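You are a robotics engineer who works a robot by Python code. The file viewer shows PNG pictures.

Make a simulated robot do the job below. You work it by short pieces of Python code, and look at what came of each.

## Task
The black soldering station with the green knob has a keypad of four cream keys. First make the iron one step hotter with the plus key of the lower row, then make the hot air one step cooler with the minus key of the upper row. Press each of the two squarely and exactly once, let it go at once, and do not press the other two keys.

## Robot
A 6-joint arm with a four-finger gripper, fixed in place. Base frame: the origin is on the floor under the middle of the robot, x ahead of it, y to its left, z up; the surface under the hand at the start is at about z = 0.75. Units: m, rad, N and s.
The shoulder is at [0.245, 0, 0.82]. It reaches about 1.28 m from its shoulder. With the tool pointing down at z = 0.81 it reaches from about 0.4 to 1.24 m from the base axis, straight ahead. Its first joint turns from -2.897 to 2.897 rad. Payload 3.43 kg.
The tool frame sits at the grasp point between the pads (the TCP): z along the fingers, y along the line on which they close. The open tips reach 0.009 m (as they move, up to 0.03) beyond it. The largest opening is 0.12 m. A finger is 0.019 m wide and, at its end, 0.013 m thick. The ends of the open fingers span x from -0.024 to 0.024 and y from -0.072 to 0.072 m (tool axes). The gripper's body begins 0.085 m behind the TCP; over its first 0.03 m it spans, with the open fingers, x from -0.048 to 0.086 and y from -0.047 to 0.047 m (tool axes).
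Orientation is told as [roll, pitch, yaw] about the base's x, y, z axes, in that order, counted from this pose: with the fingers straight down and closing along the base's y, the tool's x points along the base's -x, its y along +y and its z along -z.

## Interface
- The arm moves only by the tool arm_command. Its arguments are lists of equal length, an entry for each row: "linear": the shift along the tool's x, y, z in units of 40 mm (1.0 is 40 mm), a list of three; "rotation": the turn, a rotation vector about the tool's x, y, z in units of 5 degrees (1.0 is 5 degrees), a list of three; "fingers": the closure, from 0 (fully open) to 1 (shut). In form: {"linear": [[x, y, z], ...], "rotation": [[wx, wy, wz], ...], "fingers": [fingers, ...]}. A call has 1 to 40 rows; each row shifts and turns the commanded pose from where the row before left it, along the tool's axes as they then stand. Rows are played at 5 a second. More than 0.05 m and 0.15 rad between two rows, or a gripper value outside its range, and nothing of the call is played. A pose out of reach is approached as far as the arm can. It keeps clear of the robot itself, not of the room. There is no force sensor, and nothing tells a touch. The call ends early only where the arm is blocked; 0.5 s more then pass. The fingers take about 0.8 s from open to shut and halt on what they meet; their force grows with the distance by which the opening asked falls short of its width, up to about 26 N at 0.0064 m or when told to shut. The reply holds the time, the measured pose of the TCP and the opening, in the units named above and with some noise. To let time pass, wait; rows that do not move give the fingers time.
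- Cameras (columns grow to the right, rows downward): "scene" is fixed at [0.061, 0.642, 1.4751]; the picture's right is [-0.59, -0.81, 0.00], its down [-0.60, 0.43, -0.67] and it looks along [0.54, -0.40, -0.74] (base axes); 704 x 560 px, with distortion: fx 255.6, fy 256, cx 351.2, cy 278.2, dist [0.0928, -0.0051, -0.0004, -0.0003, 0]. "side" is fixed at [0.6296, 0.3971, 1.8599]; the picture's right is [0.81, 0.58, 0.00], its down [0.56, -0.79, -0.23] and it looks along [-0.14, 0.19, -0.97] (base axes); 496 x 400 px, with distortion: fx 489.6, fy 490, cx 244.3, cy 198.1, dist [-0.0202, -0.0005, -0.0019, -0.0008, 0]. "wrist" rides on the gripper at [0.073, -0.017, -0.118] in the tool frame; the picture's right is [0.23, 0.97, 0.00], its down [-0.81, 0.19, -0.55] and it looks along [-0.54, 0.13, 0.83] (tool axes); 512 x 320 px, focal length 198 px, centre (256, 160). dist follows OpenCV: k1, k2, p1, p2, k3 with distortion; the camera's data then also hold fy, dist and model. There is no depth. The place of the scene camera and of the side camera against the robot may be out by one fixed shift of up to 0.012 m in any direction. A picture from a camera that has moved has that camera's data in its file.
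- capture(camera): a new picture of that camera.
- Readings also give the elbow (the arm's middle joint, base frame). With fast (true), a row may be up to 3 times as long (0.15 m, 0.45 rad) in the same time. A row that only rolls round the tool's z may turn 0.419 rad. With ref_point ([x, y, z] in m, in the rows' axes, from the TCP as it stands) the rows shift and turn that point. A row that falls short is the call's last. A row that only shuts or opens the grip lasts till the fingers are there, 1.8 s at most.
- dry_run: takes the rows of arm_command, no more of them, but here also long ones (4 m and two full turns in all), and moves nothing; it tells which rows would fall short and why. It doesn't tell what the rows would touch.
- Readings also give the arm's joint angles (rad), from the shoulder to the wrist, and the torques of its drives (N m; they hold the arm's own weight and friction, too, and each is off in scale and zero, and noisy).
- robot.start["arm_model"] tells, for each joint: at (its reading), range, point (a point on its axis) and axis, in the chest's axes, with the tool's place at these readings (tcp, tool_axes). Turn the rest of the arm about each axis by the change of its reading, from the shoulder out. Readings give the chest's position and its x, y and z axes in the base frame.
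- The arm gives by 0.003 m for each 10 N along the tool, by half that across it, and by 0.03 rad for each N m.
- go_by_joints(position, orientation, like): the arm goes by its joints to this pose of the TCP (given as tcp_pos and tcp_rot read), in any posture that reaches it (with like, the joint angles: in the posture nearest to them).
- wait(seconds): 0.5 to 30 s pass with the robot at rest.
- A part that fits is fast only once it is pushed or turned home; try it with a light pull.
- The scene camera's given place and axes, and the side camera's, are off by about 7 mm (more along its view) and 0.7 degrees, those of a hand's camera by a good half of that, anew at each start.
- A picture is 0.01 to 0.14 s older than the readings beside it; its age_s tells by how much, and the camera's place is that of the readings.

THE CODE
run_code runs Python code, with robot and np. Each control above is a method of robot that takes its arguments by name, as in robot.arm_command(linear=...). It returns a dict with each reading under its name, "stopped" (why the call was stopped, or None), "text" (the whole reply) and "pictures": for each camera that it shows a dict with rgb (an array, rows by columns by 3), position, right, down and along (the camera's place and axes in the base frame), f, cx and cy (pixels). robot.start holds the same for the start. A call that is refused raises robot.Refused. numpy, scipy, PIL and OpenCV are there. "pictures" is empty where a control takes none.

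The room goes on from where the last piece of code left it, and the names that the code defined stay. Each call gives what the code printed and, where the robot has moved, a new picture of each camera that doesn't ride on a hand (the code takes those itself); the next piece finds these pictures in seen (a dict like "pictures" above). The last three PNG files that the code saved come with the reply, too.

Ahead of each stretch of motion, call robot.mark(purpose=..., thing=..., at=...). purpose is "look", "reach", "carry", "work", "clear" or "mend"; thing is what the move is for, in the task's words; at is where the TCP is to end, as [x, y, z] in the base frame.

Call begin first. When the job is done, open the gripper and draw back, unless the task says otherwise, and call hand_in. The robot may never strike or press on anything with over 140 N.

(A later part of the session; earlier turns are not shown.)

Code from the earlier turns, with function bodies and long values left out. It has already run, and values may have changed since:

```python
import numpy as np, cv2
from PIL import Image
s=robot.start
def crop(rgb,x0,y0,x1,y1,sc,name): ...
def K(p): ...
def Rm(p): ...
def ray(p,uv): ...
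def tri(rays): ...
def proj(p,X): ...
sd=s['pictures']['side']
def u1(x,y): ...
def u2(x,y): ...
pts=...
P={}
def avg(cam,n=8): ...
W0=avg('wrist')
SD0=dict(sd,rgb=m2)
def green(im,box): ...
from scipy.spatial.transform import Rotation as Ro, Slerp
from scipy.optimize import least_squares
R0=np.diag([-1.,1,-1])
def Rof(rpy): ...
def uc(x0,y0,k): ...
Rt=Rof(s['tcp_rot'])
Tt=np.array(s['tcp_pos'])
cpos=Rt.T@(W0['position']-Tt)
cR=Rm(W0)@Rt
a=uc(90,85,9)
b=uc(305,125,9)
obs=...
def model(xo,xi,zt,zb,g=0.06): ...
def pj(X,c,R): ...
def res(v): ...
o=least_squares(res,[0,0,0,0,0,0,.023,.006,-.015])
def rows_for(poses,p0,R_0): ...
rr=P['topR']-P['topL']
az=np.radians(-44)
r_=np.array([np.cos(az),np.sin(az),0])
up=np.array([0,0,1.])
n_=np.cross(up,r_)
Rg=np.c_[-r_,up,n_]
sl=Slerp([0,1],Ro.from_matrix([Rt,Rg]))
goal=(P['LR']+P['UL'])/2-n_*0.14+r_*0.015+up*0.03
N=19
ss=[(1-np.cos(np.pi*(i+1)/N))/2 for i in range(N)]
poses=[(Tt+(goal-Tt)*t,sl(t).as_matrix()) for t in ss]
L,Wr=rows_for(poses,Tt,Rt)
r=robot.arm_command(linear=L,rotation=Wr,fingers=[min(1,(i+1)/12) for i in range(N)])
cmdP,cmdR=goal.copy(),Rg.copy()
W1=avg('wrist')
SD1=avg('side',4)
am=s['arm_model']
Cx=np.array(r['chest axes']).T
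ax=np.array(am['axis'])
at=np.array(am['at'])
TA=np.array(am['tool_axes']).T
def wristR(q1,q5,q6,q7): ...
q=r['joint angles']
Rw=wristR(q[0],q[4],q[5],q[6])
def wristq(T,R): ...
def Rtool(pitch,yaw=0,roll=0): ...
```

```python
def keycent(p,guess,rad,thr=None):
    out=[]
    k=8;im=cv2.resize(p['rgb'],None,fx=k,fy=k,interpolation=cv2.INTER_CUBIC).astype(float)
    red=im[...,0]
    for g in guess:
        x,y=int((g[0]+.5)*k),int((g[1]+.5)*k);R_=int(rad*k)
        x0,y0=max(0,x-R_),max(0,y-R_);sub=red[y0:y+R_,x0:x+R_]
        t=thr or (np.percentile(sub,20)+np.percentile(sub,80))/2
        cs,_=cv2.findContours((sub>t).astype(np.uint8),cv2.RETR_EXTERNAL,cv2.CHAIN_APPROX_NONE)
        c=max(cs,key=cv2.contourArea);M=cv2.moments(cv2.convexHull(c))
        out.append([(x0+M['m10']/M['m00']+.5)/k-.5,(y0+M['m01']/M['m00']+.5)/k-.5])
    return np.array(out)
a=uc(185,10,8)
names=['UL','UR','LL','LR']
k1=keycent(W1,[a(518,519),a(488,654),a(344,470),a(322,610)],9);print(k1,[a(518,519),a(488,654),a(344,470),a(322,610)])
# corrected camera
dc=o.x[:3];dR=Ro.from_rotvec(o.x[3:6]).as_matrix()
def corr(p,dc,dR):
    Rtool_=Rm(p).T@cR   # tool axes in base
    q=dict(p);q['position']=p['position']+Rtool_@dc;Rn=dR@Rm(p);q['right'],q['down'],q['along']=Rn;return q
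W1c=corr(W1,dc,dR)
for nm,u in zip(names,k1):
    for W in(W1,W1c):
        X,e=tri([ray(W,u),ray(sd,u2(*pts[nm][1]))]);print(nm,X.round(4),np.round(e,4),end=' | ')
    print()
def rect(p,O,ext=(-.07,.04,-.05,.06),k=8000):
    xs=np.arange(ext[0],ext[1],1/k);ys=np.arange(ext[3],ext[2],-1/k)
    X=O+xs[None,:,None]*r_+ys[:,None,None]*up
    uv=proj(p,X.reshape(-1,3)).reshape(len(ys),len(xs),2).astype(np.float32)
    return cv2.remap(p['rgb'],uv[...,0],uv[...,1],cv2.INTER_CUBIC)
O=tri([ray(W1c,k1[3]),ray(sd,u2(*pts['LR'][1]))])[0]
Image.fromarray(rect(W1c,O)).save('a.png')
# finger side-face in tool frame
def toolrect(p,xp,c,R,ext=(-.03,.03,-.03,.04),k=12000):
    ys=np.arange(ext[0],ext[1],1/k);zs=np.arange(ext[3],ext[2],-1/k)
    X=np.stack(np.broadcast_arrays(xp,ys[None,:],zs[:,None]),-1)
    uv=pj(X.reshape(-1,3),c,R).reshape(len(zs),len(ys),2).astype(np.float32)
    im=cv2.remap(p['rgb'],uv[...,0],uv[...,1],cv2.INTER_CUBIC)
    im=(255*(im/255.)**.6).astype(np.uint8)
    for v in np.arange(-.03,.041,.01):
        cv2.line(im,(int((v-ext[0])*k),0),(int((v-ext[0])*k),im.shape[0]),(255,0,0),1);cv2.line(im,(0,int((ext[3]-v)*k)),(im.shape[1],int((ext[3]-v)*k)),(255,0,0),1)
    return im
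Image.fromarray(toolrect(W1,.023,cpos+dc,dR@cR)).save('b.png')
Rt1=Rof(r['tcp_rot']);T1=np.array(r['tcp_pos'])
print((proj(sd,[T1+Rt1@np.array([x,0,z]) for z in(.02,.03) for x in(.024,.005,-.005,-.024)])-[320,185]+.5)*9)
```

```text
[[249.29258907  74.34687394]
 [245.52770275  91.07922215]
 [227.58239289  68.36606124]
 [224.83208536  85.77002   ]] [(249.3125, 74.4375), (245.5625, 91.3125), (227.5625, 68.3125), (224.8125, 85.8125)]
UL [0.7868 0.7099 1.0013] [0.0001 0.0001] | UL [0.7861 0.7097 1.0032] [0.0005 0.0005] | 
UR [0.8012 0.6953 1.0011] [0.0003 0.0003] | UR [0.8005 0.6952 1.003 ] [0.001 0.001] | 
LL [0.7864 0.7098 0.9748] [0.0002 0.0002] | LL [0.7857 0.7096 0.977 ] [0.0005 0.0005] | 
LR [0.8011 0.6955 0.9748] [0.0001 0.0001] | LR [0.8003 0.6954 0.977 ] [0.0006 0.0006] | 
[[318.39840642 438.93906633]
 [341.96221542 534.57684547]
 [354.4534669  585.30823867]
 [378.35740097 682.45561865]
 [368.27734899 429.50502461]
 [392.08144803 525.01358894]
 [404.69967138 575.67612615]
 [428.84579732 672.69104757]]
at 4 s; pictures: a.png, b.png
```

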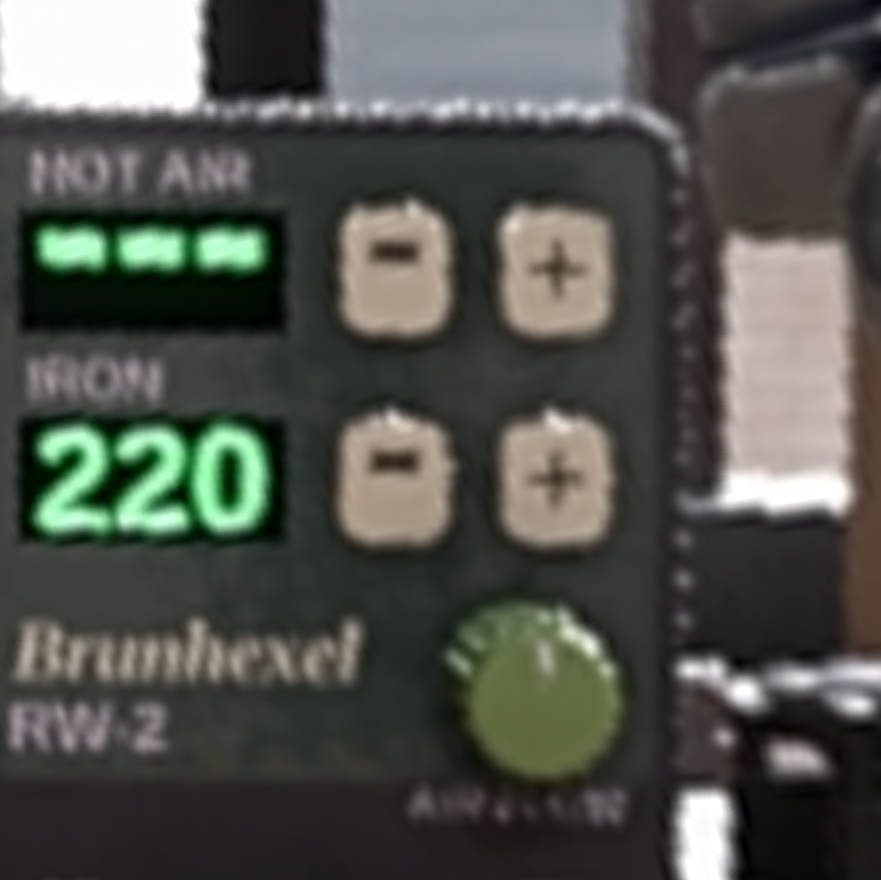

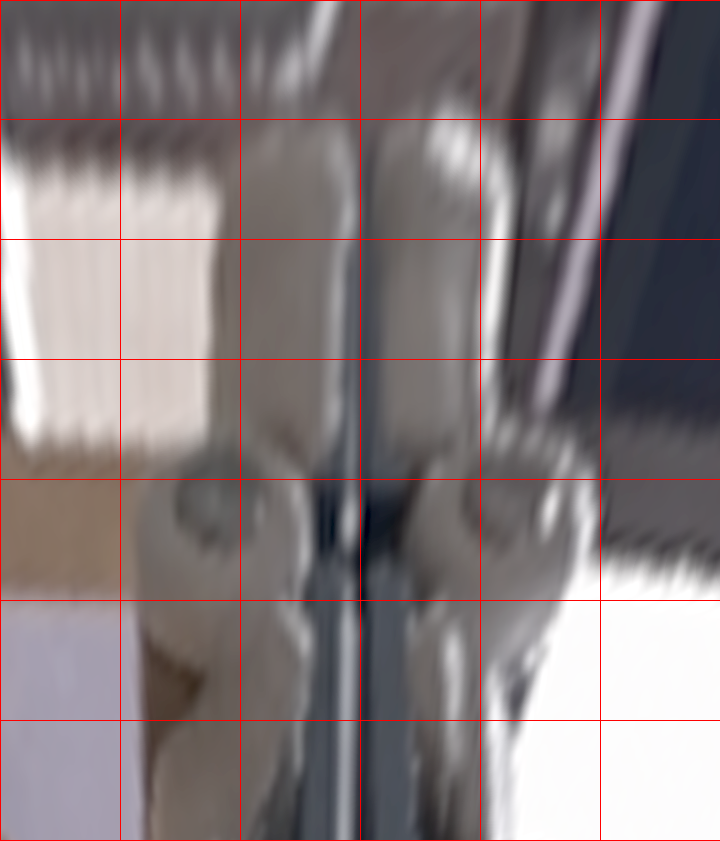

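```python
Rp=Rtool(3.5)
cL=np.array([.016,0,.03])
LRk=O.copy()
goal=LRk+up*.001-n_*.025-Rp@cL
N=7
sl=Slerp([0,1],Ro.from_matrix([cmdR,Rp]))
ss=[(1-np.cos(np.pi*(i+1)/N))/2 for i in range(N)]
poses=[(cmdP+(goal-cmdP)*t,sl(min(1,(i+1)/4)).as_matrix()) for i,t in enumerate(ss)]
L,Wr=rows_for(poses,cmdP,cmdR)
d=robot.dry_run(linear=L,rotation=Wr,fingers=[1]*N)['text'];print(d)
if 'every row is in reach' in d:
    robot.mark(purpose='reach',thing='plus key of the lower row',at=goal.tolist())
    r2=robot.arm_command(linear=L,rotation=Wr,fingers=[1]*N)
    print(r2['text']);cmdP,cmdR=goal.copy(),Rp.copy();print(goal,Ro.from_matrix(Rp@R0.T).as_euler('xyz'))
    W2=avg('wrist');print({k:v for k,v in W2.items() if k!='rgb'})
    crop(W2['rgb'],190,10,340,160,7,'a.png')
    SD2=avg('side',4);crop(SD2['rgb'],360,190,440,270,12,'b.png')
    print(proj(corr(W2,dc,dR),[LRk]))
```

```text
every row is in reach
t: 7.1
tcp_pos: [0.7722, 0.6427, 0.9811]
tcp_rot: [1.507, 0.002, -0.762]
finger_gap: 0.0
joint angles: [-0.934, 0.305, 0.0, 2.288, -1.145, 0.136, 2.712]
joint torques: [-1.14, -25.74, -0.95, -16.4, -0.23, -0.71, 0.08]
elbow: [0.3334, 0.1214, 1.2929]
joints allow a turn about the tool's z of: [0.349, -5.76]
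chest position: [0.2559, -0.0007, 0.8164]
chest axes: [[0.9999, 0.0001, -0.0133], [-0.0001, 1.0, -0.0001], [0.0133, 0.0001, 0.9999]]
[0.77366409 0.6447803  0.97979058] [ 1.50970980e+00 -2.22044605e-16 -7.67944871e-01]
{'position': array([0.6372, 0.6081, 0.9723]), 'right': array([-0.1207,  0.2024,  0.9719]), 'down': array([ 0.2158, -0.9502,  0.2246]), 'along': array([0.9689, 0.2368, 0.0711]), 'f': 198.5, 'cx': 256.0, 'cy': 160.0, 'age_s': 0.036}
[[256.54640371 107.94658743]]
at 7 s; pictures: scene, side, a.png, b.png
```

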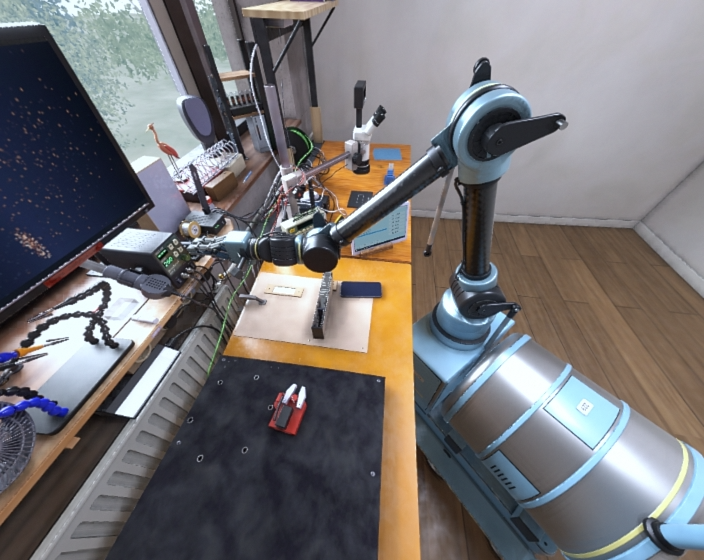

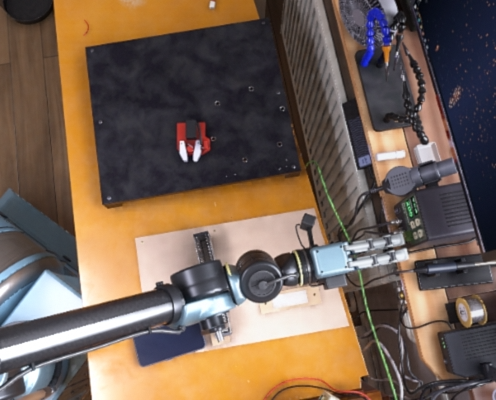

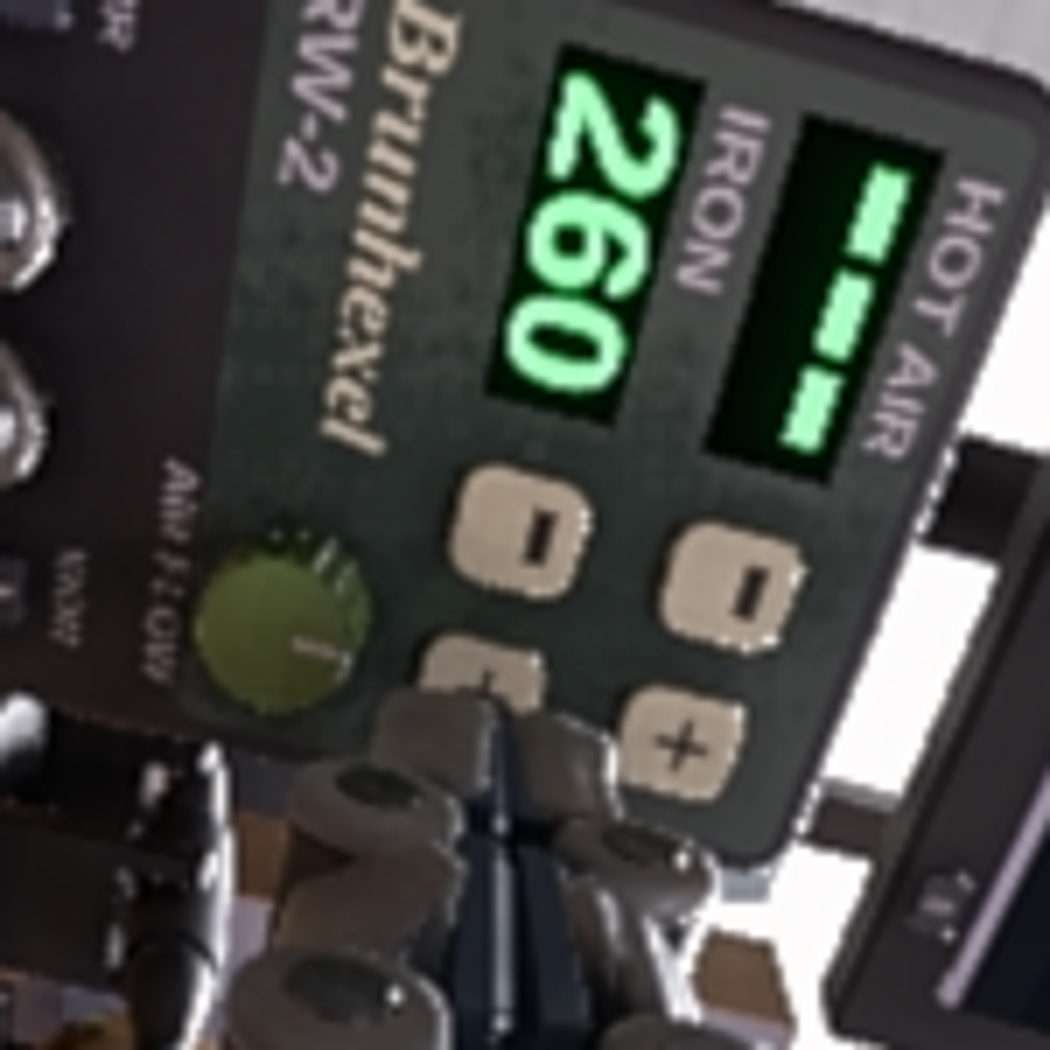

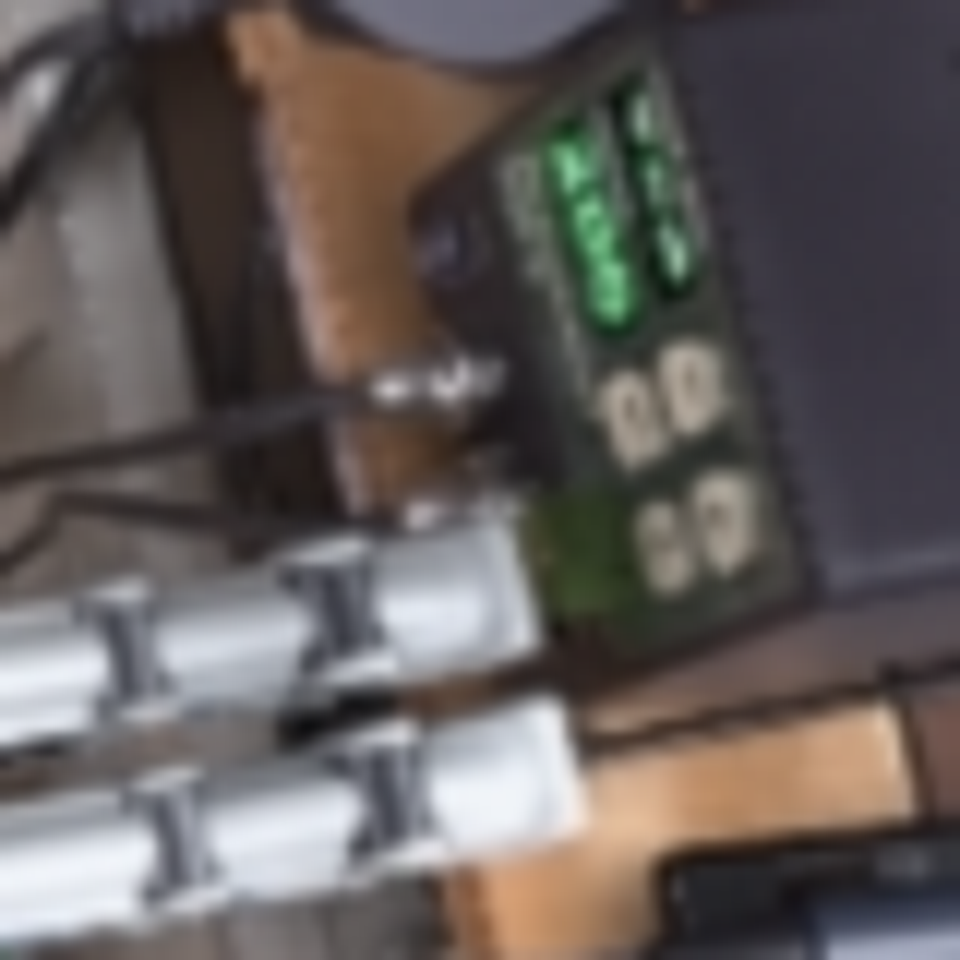

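```python
b=uc(190,10,7)
k2=keycent(W2,[b(732,585),b(682,741),b(520,531)],12.5);print(k2,[b(732,585),b(682,741),b(520,531)])
rs=[robot.capture(camera='side') for _ in range(1)];print(rs[0].keys(),rs[0]['text'])
W2c=corr(W2,dc,dR)
for i in range(3):
    X,e=tri([ray(W1c,k1[i]),ray(W2c,k2[i])]);print(names[i],X.round(4),np.round(e,4),round(X@n_,4),round(X@r_,4))
    X,e=tri([ray(W2c,k2[i]),ray(sd,u2(*pts[names[i]][1]))]);print('   w2+side',X.round(4),np.round(e,4),round(X@n_,4),round(X@r_,4))
# rectified pair, same plane
A=rect(W1c,O,k=6000);B=rect(W2c,O,k=6000)
Image.fromarray(np.hstack([A,B])).save('a.png')
# side camera rectified on the horizontal plane through the lower keys
def hrect(p,O,ext=(-.07,.03,-.045,.055),k=9000):
    ns=np.arange(ext[0],ext[1],1/k);rs=np.arange(ext[2],ext[3],1/k)
    X=O+ns[None,:,None]*n_+rs[:,None,None]*r_
    uv=proj(p,X.reshape(-1,3)).reshape(len(rs),len(ns),2).astype(np.float32)
    im=cv2.remap(p['rgb'],uv[...,0],uv[...,1],cv2.INTER_CUBIC)
    for v in np.arange(-.07,.06,.01):
        x=int(round((v-ext[0])*k));y=int(round((v-ext[2])*k));c=(255,255,0) if abs(v)<1e-6 else (255,0,0)
        cv2.line(im,(x,0),(x,im.shape[0]),c,1);cv2.line(im,(0,y),(im.shape[1],y),c,1)
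    return im
Image.fromarray(hrect(SD2,O)).save('b.png')
Image.fromarray(toolrect(W2,.023,cpos+dc,dR@cR)).save('c.png')
def toolpose(p):
    Rtool_=Rm(p).T@cR;return p['position']-Rtool_@cpos,Rtool_
T2,Rt2=toolpose(W2);print(T2,r2['tcp_pos'],Ro.from_matrix(Rt2@R0.T).as_euler('xyz'))
for c in([.024,0,.03],[.005,0,.03],[-.005,0,.03],[-.024,0,.03]):
    X=T2+Rt2@c-O;print(c,np.round([X@n_,X@r_,X[2]],4))
```

```text
[[294.10688911  93.52767426]
 [285.19389301 116.75941316]
 [263.88609106  85.46449131]] [(294.1428571428571, 93.14285714285714), (287.0, 115.42857142857143), (263.8571428571429, 85.42857142857143)]
dict_keys(['stopped', 'text', 'taken', 'pictures']) taken
UL [0.7774 0.7036 1.0034] [0.0003 0.0003] 1.0461 0.0705
   w2+side [0.7859 0.7088 1.005 ] [0.0003 0.0003] 1.0558 0.073
UR [0.7935 0.691  1.0029] [0.0008 0.0008] 1.0483 0.0908
   w2+side [0.8008 0.6941 1.0038] [0. 0.] 1.0556 0.0939
LL [0.7755 0.7023 0.9784] [0.0002 0.0002] 1.0439 0.07
   w2+side [0.7855 0.7088 0.9785] [0.0002 0.0002] 1.0555 0.0727
[0.77101666 0.64370466 0.9820977 ] [0.7722, 0.6427, 0.9811] [ 1.50347953  0.00507372 -0.76250882]
[0.024, 0, 0.03] [-0.0278 -0.0093  0.0032]
[0.005, 0, 0.03] [-0.0277  0.0097  0.0031]
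[-0.005, 0, 0.03] [-0.0276  0.0197  0.0031]
[-0.024, 0, 0.03] [-0.0275  0.0387  0.003 ]
at 7 s; pictures: a.png, b.png, c.png
```

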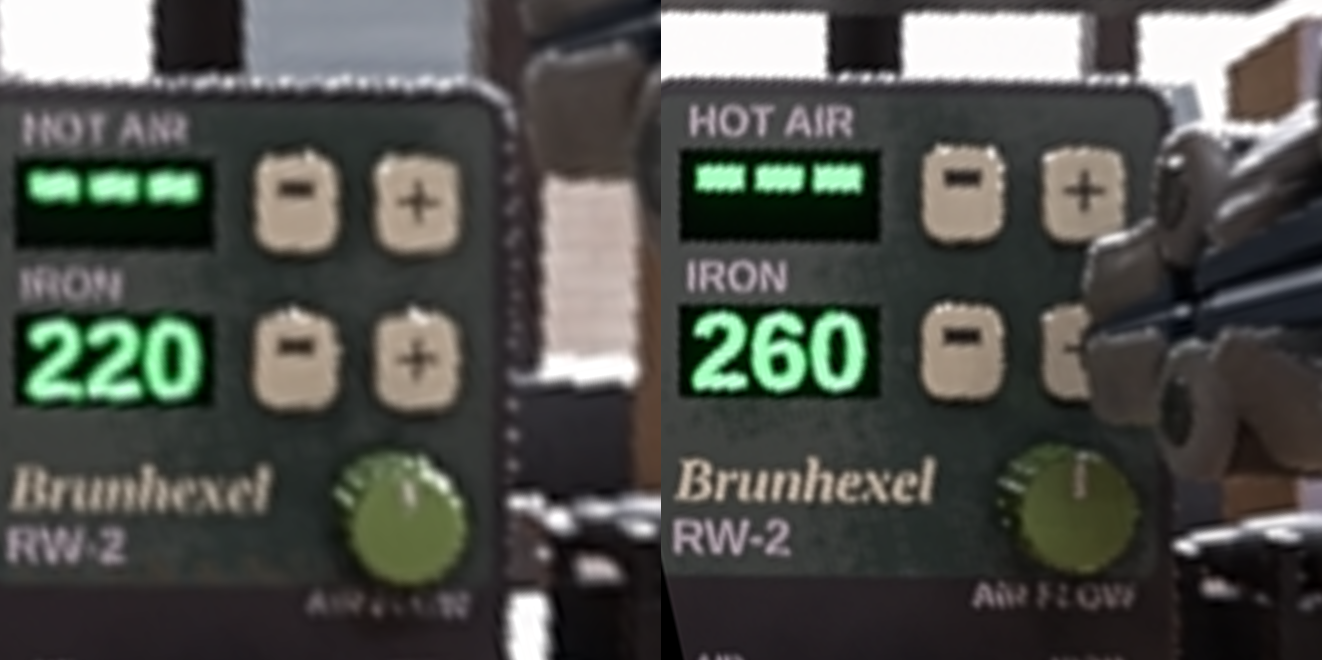

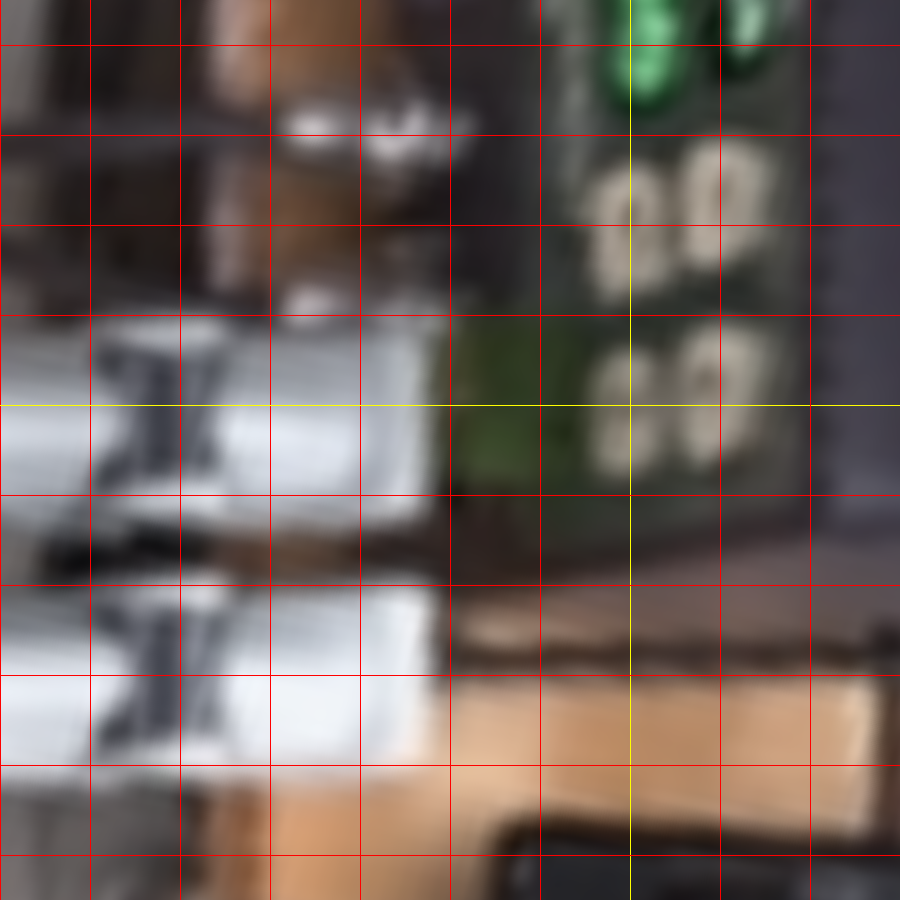

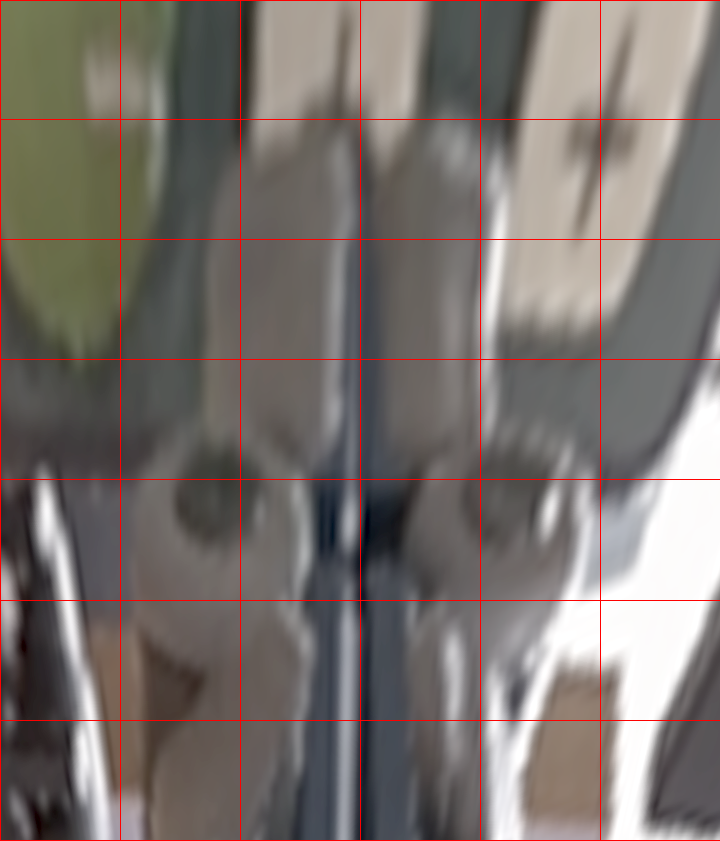

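```python
tiles=[]
for i in range(4):
    w=robot.wait(seconds=3)
    p=robot.capture(camera='wrist')['pictures']['wrist']
    tiles.append(rect(corr(p,dc,dR),O,ext=(-.072,.012,-.014,.04),k=5000));print(w['t'],w['tcp_pos'],w['tcp_rot'],p['position'])
Image.fromarray(np.vstack([np.hstack(tiles[:2]),np.hstack(tiles[2:])])).save('a.png')
# photometric scale between the two hand pictures on the printed panel
from scipy.ndimage import gaussian_filter,map_coordinates
g1=gaussian_filter(W1['rgb'].astype(float).mean(2),.5);g2=gaussian_filter(W2['rgb'].astype(float).mean(2),.9)
def grid(x0,x1,y0,y1): 
    x,y=np.meshgrid(np.arange(x0,x1,.0005),np.arange(y0,y1,.0005));return np.c_[x.ravel(),y.ravel()]
regs=[grid(-.068,-.036,.0345,.043),grid(-.068,-.045,.009,.016),grid(-.069,-.022,-.036,-.016),grid(-.029,-.012,.016,.036),grid(-.029,-.012,-.01,.01),grid(-.006,.004,.02,.032)]
def samp(g,p,X): uv=proj(p,X);return map_coordinates(g,[uv[:,1],uv[:,0]],order=3,mode='nearest')
def nz(v): return (v-v.mean())/v.std()
def f(v):
    q=corr(W2,dc,Ro.from_rotvec([v[2],v[3],v[4]]).as_matrix()@dR);out=[]
    for i,G in enumerate(regs):
        X=O+G[:,:1]*r_+G[:,1:]*up+n_*(v[0]+(0.003 if i<3 else 0))
        out.append(nz(samp(g1,W1c,X))-nz(samp(g2,q,X)))
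    return np.concatenate(out)
oo=least_squares(f,[0,0,0,0.005,0],x_scale=.001,diff_step=None);print(oo.x.round(4),np.sqrt(np.mean(oo.fun**2)))
```

```text
10.1 [0.7722, 0.6428, 0.9811] [1.507, 0.002, -0.762] [0.6373 0.6082 0.9722]
13.1 [0.7722, 0.6428, 0.9811] [1.507, 0.002, -0.762] [0.6373 0.6082 0.9722]
16.1 [0.7722, 0.6428, 0.9811] [1.507, 0.002, -0.762] [0.6373 0.6082 0.9722]
19.1 [0.7722, 0.6428, 0.9811] [1.507, 0.002, -0.762] [0.6373 0.6082 0.9722]
[-2.100000e-03 -1.042907e+02 -5.600000e-03  4.800000e-03  5.700000e-03] 0.19655299469464516
at 19 s; pictures: scene, side, a.png
```

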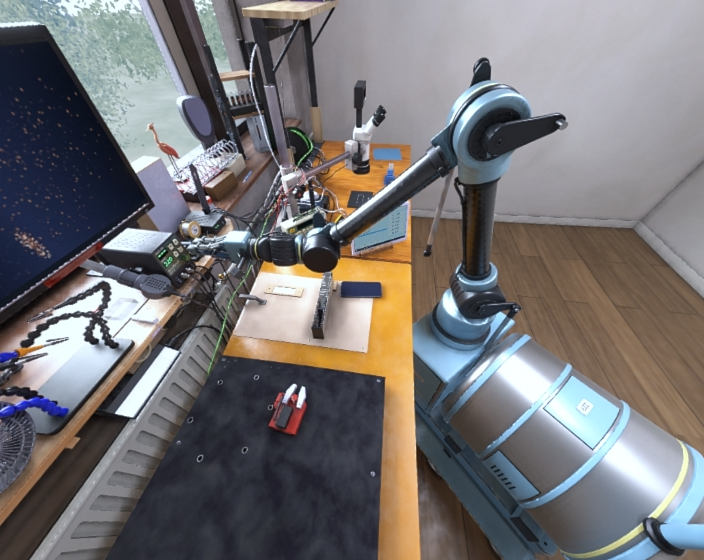

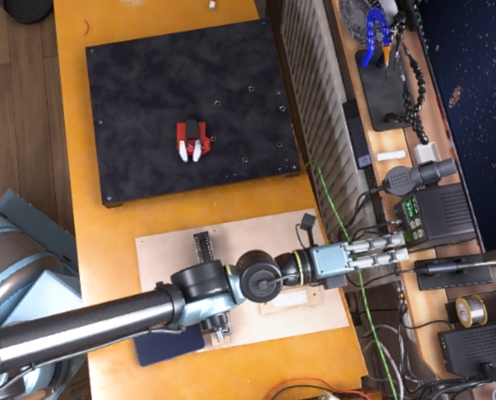

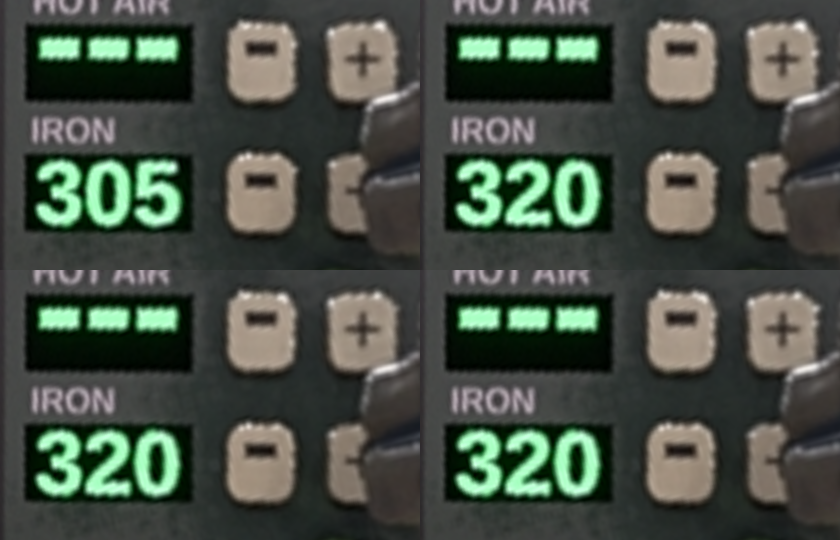

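```python
def play(points,purpose,thing,at=None):
    global cmdP
    L,Wr=rows_for([(p,cmdR) for p in points],cmdP,cmdR)
    d=robot.dry_run(linear=L,rotation=Wr,fingers=[1]*len(L))['text']
    assert 'every row is in reach' in d,d
    robot.mark(purpose=purpose,thing=thing,at=(points[-1] if at is None else at).tolist())
    r=robot.arm_command(linear=L,rotation=Wr,fingers=[1]*len(L));cmdP=points[-1].copy();print(r['text']);return r
base1=cmdP-up*.0007
ptsP=[base1+n_*d for d in(.008,.018,.025,.0295,.0295,.015,.004)]
r3=play(ptsP,'work','plus key of the lower row')
p=robot.capture(camera='wrist')['pictures']['wrist']
ext=(-.072,.02,-.035,.045)
t0=rect(corr(p,dc,dR),O,ext=ext,k=6000)
W3=avg('wrist',6)
Image.fromarray(np.hstack([t0,rect(corr(W3,dc,dR),O,ext=ext,k=6000)])).save('a.png')
SD3=avg('side',4);Image.fromarray(hrect(SD3,O)).save('b.png');print(cmdP)
```

```text
t: 20.9
tcp_pos: [0.7764, 0.6461, 0.978]
tcp_rot: [1.507, 0.002, -0.762]
finger_gap: 0.0
joint angles: [-0.932, 0.316, 0.0, 2.29, -1.141, 0.134, 2.709]
joint torques: [-1.64, -25.92, -0.52, -16.9, -0.21, -0.68, 0.08]
elbow: [0.3373, 0.1237, 1.2942]
joints allow a turn about the tool's z of: [0.349, -5.76]
chest position: [0.2559, -0.0007, 0.8165]
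chest axes: [[0.9999, 0.0, -0.0133], [0.0, 1.0, 0.0], [0.0133, 0.0, 0.9999]]
[0.77644272 0.64765766 0.97909058]
at 21 s; pictures: scene, side, a.png, b.png
```

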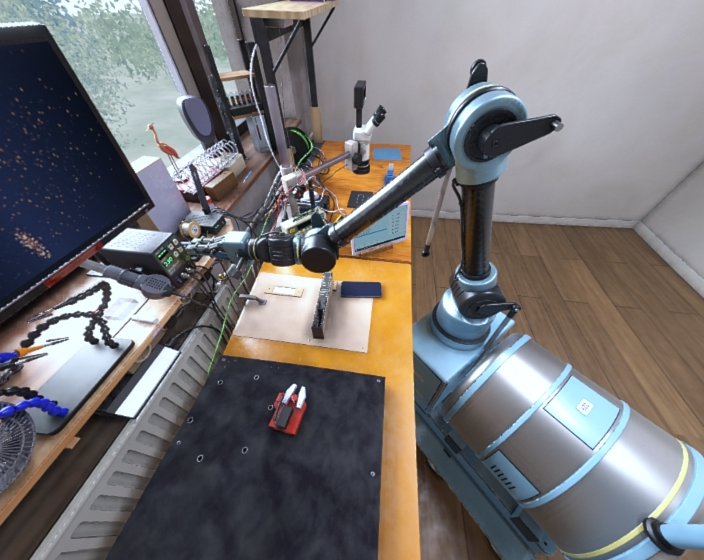

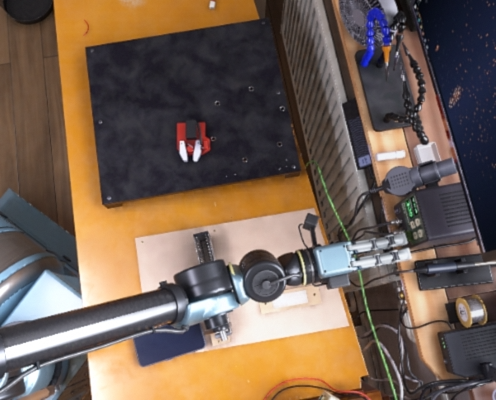

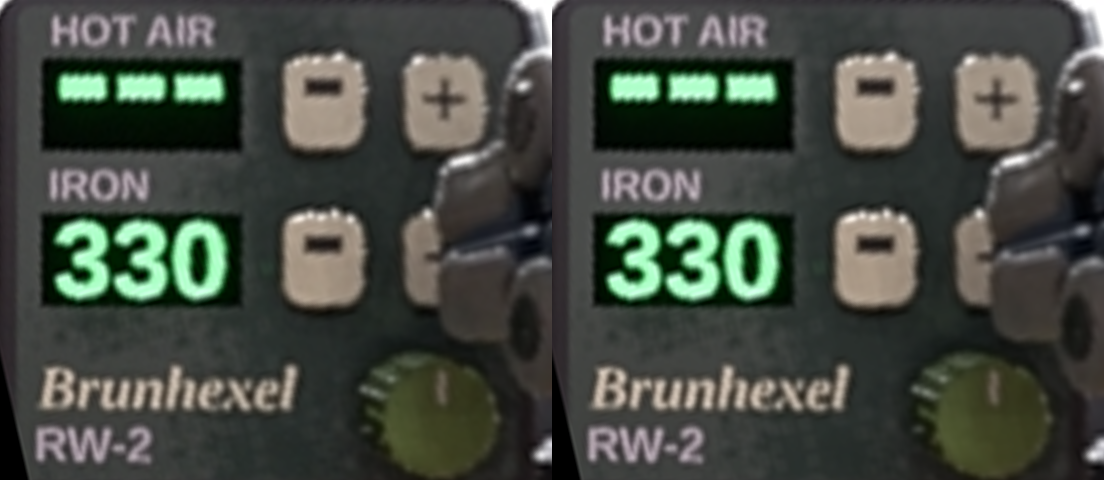

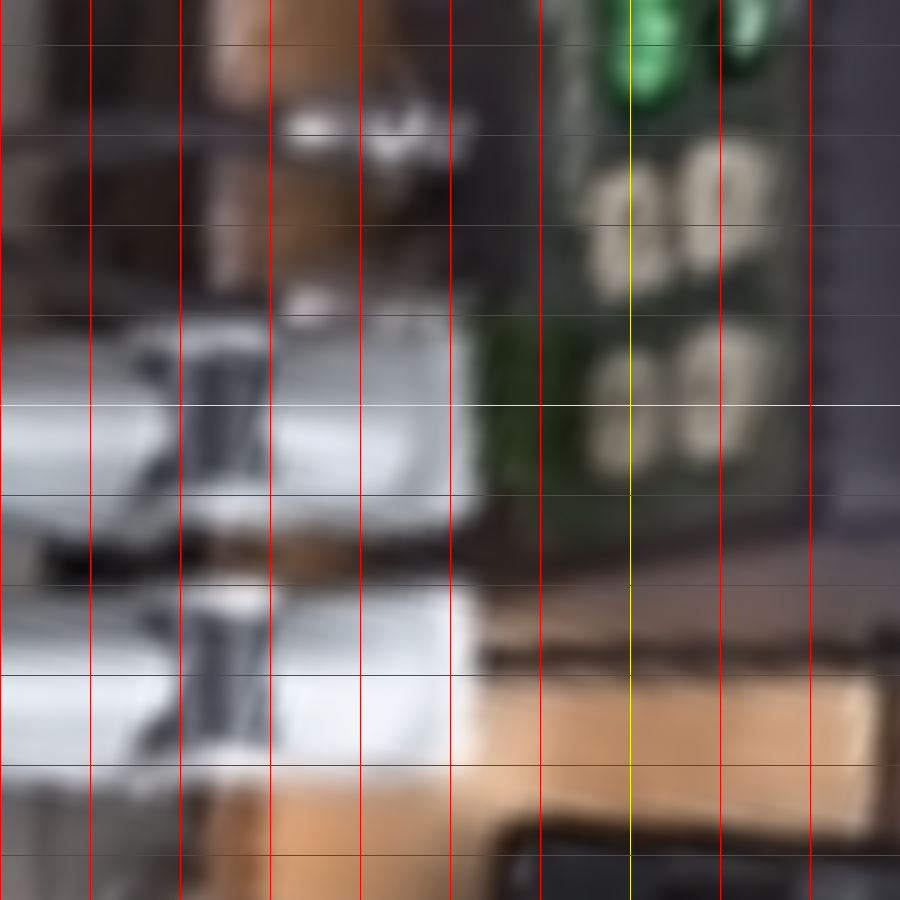

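```python
goal=cmdP-r_*.0525;goal[2]=1.0058
N=5;st=cmdP.copy()
ptsP=[st+(goal-st)*(1-np.cos(np.pi*(i+1)/N))/2-n_*.004*np.sin(np.pi*(i+1)/N) for i in range(N)]
r4=play(ptsP,'reach','minus key of the upper row');print(cmdP)
W4=avg('wrist',6);SD4=avg('side',4)
crop(W4['rgb'],190,40,340,190,7,'a.png')
Ou=O-r_*.0203+up*.026
Image.fromarray(hrect(SD4,Ou,ext=(-.07,.03,-.055,.045))).save('b.png')
Image.fromarray(rect(corr(W4,dc,dR),O,ext=(-.072,.02,-.035,.05),k=8000)).save('c.png')
for nm,W in(('w2',W2),('w3',W3),('w4',W4)):
    T,R_=toolpose(W)
    for c in([.0145,0,.03],[-.0145,0,.03]):
        X=T+R_@c-O;print(nm,c,np.round([X@n_,X@r_,X[2]],4))
```

```text
t: 22.4
tcp_pos: [0.7373, 0.6843, 1.0065]
tcp_rot: [1.507, 0.001, -0.764]
finger_gap: 0.0
joint angles: [-1.023, 0.293, 0.0, 2.218, -1.318, 0.222, 2.887]
joint torques: [-0.4, -26.41, -0.79, -16.62, -0.32, -0.47, 0.1]
elbow: [0.319, 0.123, 1.2983]
joints allow a turn about the tool's z of: [0.175, -5.76]
chest position: [0.2559, -0.0007, 0.8164]
chest axes: [[0.9999, 0.0, -0.0133], [0.0, 1.0, -0.0001], [0.0133, 0.0001, 0.9999]]
[0.73867738 0.68412722 1.0058    ]
w2 [0.0145, 0, 0.03] [-0.0277  0.0002  0.0032]
w2 [-0.0145, 0, 0.03] [-0.0276  0.0292  0.003 ]
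w3 [0.0145, 0, 0.03] [-0.0219  0.002   0.0019]
w3 [-0.0145, 0, 0.03] [-0.0217  0.031   0.0018]
w4 [0.0145, 0, 0.03] [-0.0218 -0.0531  0.0308]
w4 [-0.0145, 0, 0.03] [-0.0217 -0.0241  0.0307]
at 22 s; pictures: scene, side, a.png, b.png, c.png
```

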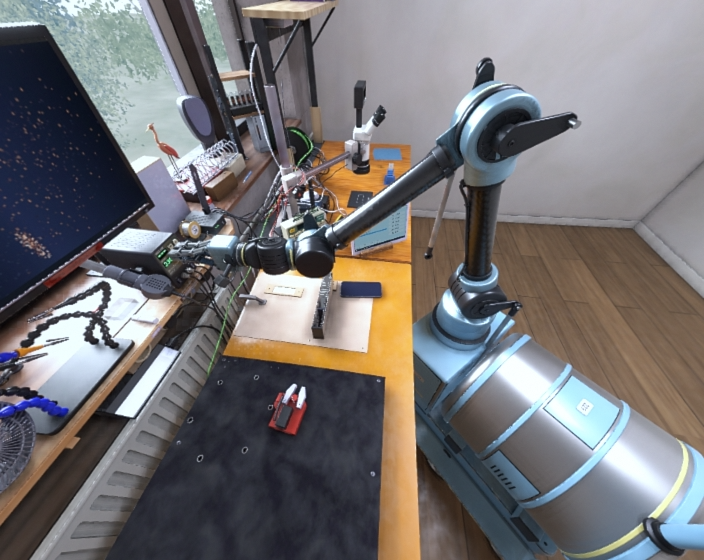

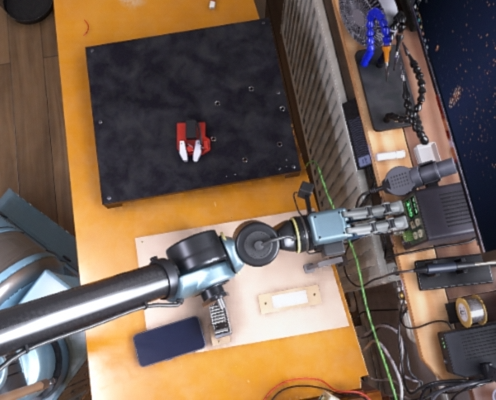

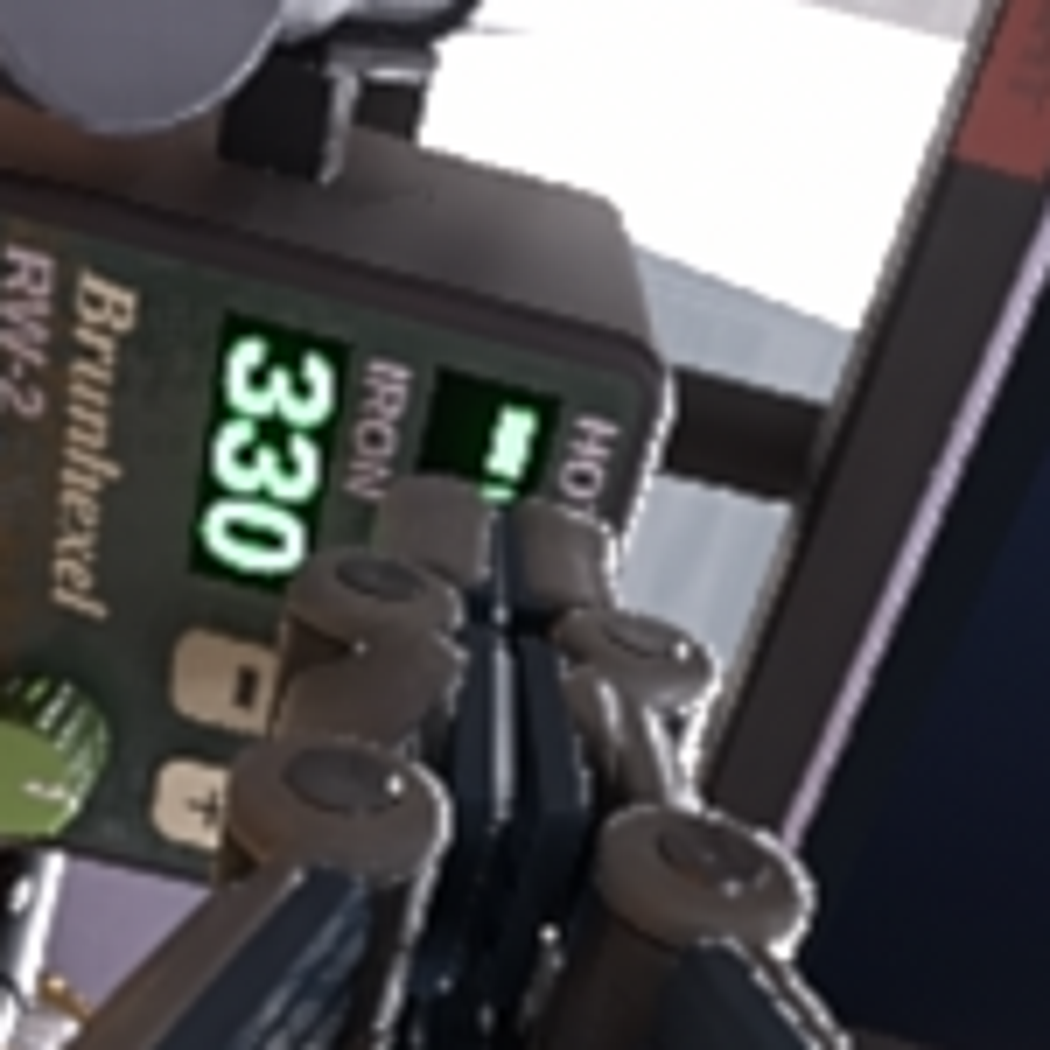

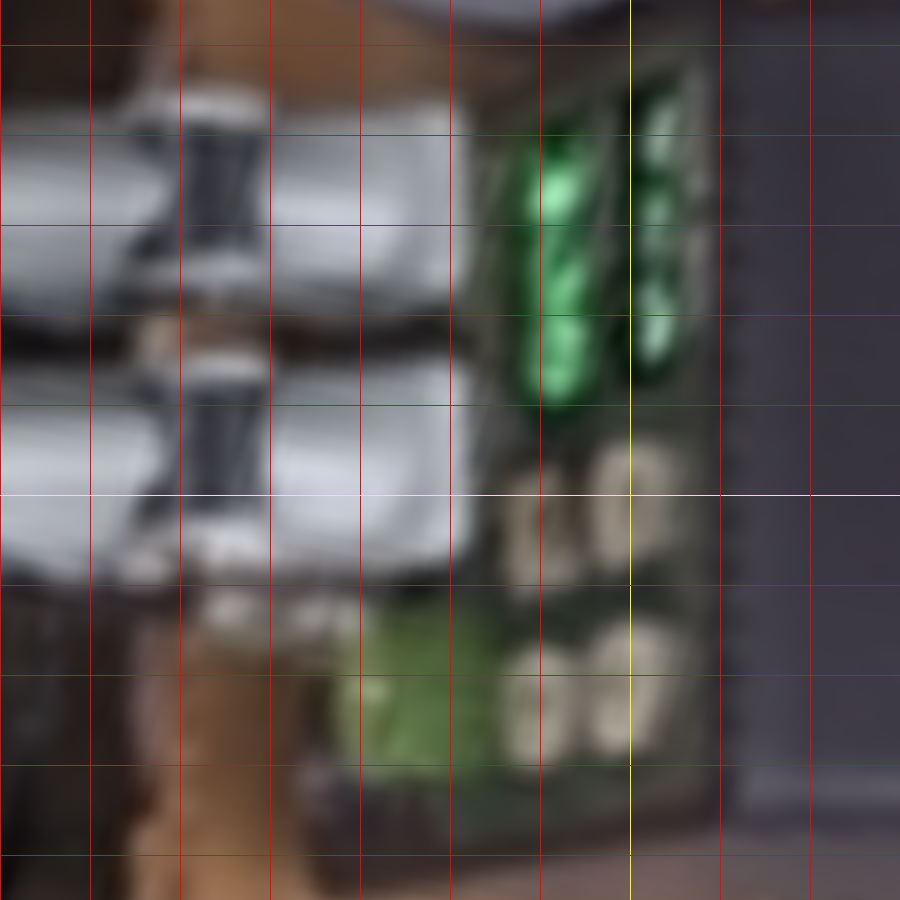

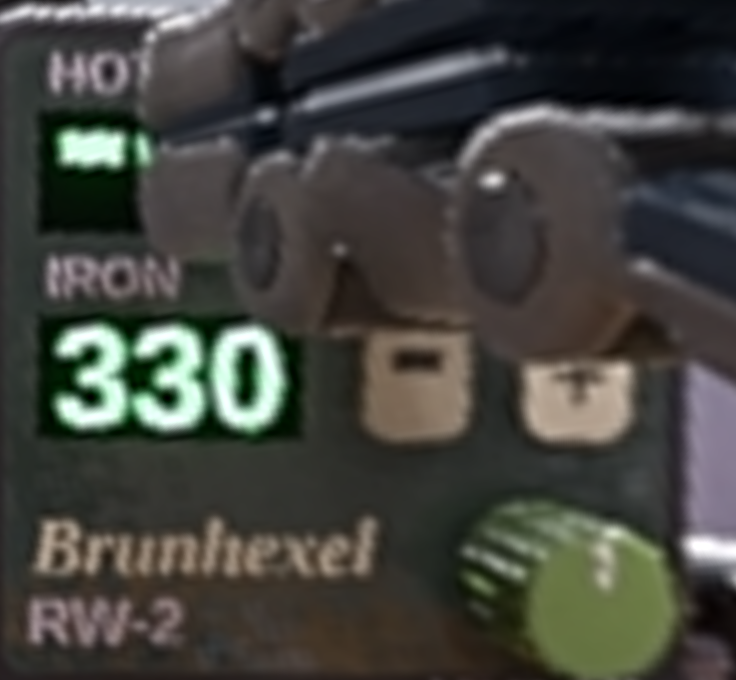

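```python
base2=cmdP+r_*.0015-up*.001
ptsP=[base2+n_*d for d in(.006,.014,.0212,.0258,.0258,.011,-.018,-.048,-.066)]
r5=play(ptsP,'work','minus key of the upper row')
ps=[robot.capture(camera='wrist')['pictures']['wrist'] for i in range(2)]
ext=(-.072,.02,-.035,.045)
tiles=[rect(corr(p,dc,dR),O,ext=ext,k=6000) for p in ps]
Image.fromarray(np.hstack(tiles)).save('a.png')
SD5=avg('side',3);Image.fromarray(hrect(SD5,Ou,ext=(-.07,.03,-.055,.045))).save('b.png');print(cmdP)
```

```text
t: 24.6
tcp_pos: [0.6914, 0.635, 1.0065]
tcp_rot: [1.507, 0.001, -0.76]
finger_gap: 0.0
joint angles: [-1.047, 0.178, 0.0, 2.258, -1.346, 0.244, 2.915]
joint torques: [-0.37, -21.56, -0.62, -17.07, -0.45, -0.34, 0.07]
elbow: [0.29, 0.075, 1.3091]
joints allow a turn about the tool's z of: [0.0, -5.934]
chest position: [0.2559, -0.0007, 0.8164]
chest axes: [[0.9999, 0.0, -0.0133], [0.0, 1.0, -0.0001], [0.0133, 0.0001, 0.9999]]
[0.69390894 0.63560881 1.0048    ]
at 25 s; pictures: scene, side, a.png, b.png
```

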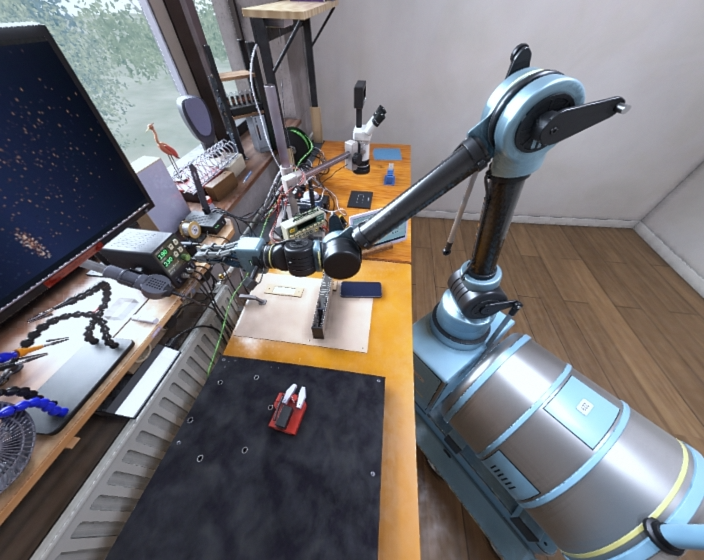

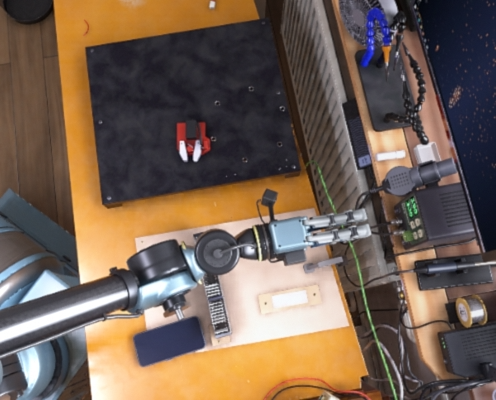

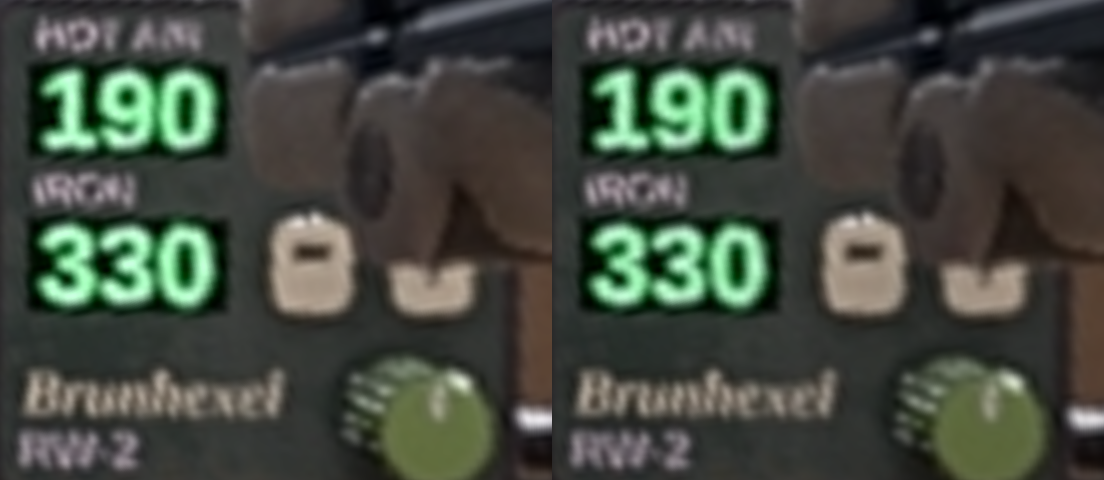

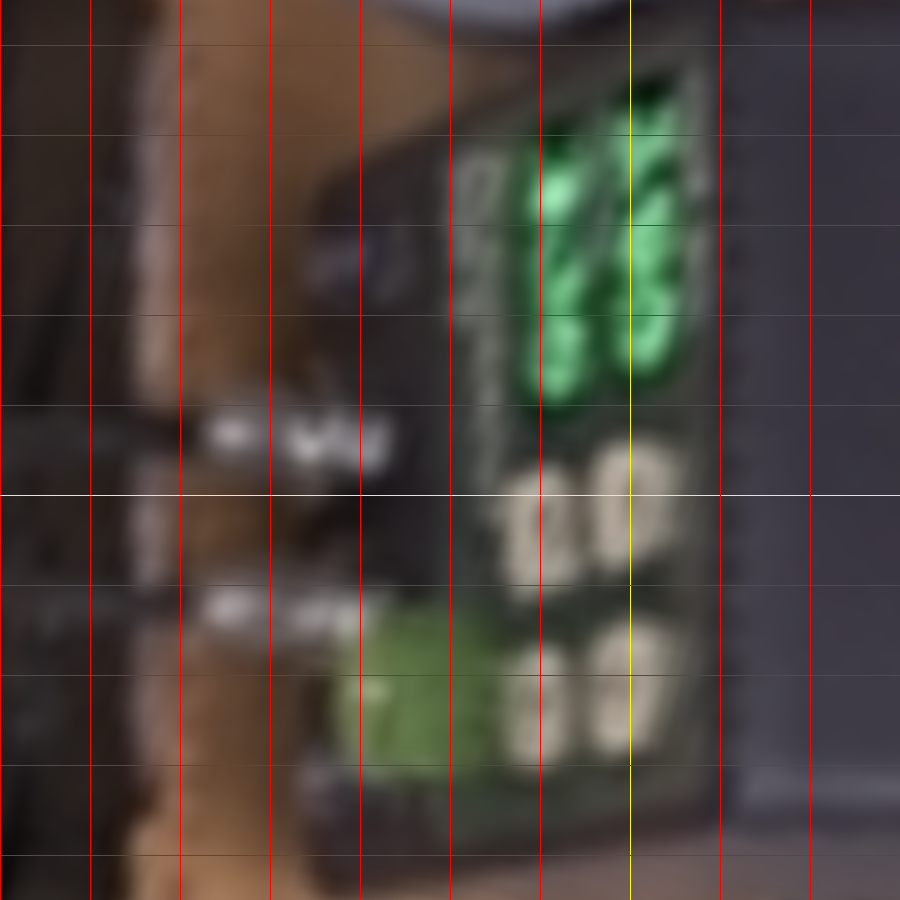

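```python
goal=cmdP-n_*.06+up*.02;Re=Rtool(8);print(wristq(goal,Re))
N=6;sl=Slerp([0,1],Ro.from_matrix([cmdR,Re]))
ss=[(1-np.cos(np.pi*(i+1)/N))/2 for i in range(N)]
L,Wr=rows_for([(cmdP+(goal-cmdP)*t,sl(t).as_matrix()) for t in ss],cmdP,cmdR)
F=[.9,.7,.45,.2,0,0]
d=robot.dry_run(linear=L,rotation=Wr,fingers=F)['text'];print(d)
if 'every row is in reach' in d:
    robot.mark(purpose='clear',thing='soldering station keypad',at=goal.tolist())
    r6=robot.arm_command(linear=L,rotation=Wr,fingers=F);print(r6['text']);cmdP,cmdR=goal,Re
    W6=avg('wrist',6);Image.fromarray(rect(corr(W6,dc,dR),O,ext=(-.08,.03,-.09,.055),k=6000)).save('a.png')
    SD6=avg('side',4)
    Image.fromarray(np.hstack([SD0['rgb'][130:330,370:496],SD6['rgb'][130:330,370:496]])).resize((1008,800),Image.BICUBIC).save('b.png')
```

```text
[-1.074 -1.088  0.304  2.678]
every row is in reach
t: 26.1
tcp_pos: [0.652, 0.5933, 1.0257]
tcp_rot: [1.433, 0.003, -0.768]
finger_gap: 0.1196
joint angles: [-1.077, 0.026, 0.0, 2.176, -1.126, 0.304, 2.707]
joint torques: [-1.62, -16.4, -0.78, -17.23, -0.6, -0.66, 0.2]
elbow: [0.2505, 0.0121, 1.3174]
joints allow a turn about the tool's z of: [0.349, -5.585]
chest position: [0.2558, -0.0008, 0.8165]
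chest axes: [[0.9999, 0.0, -0.0132], [0.0, 1.0, 0.0], [0.0132, 0.0, 0.9999]]
at 26 s; pictures: scene, side, a.png, b.png
```

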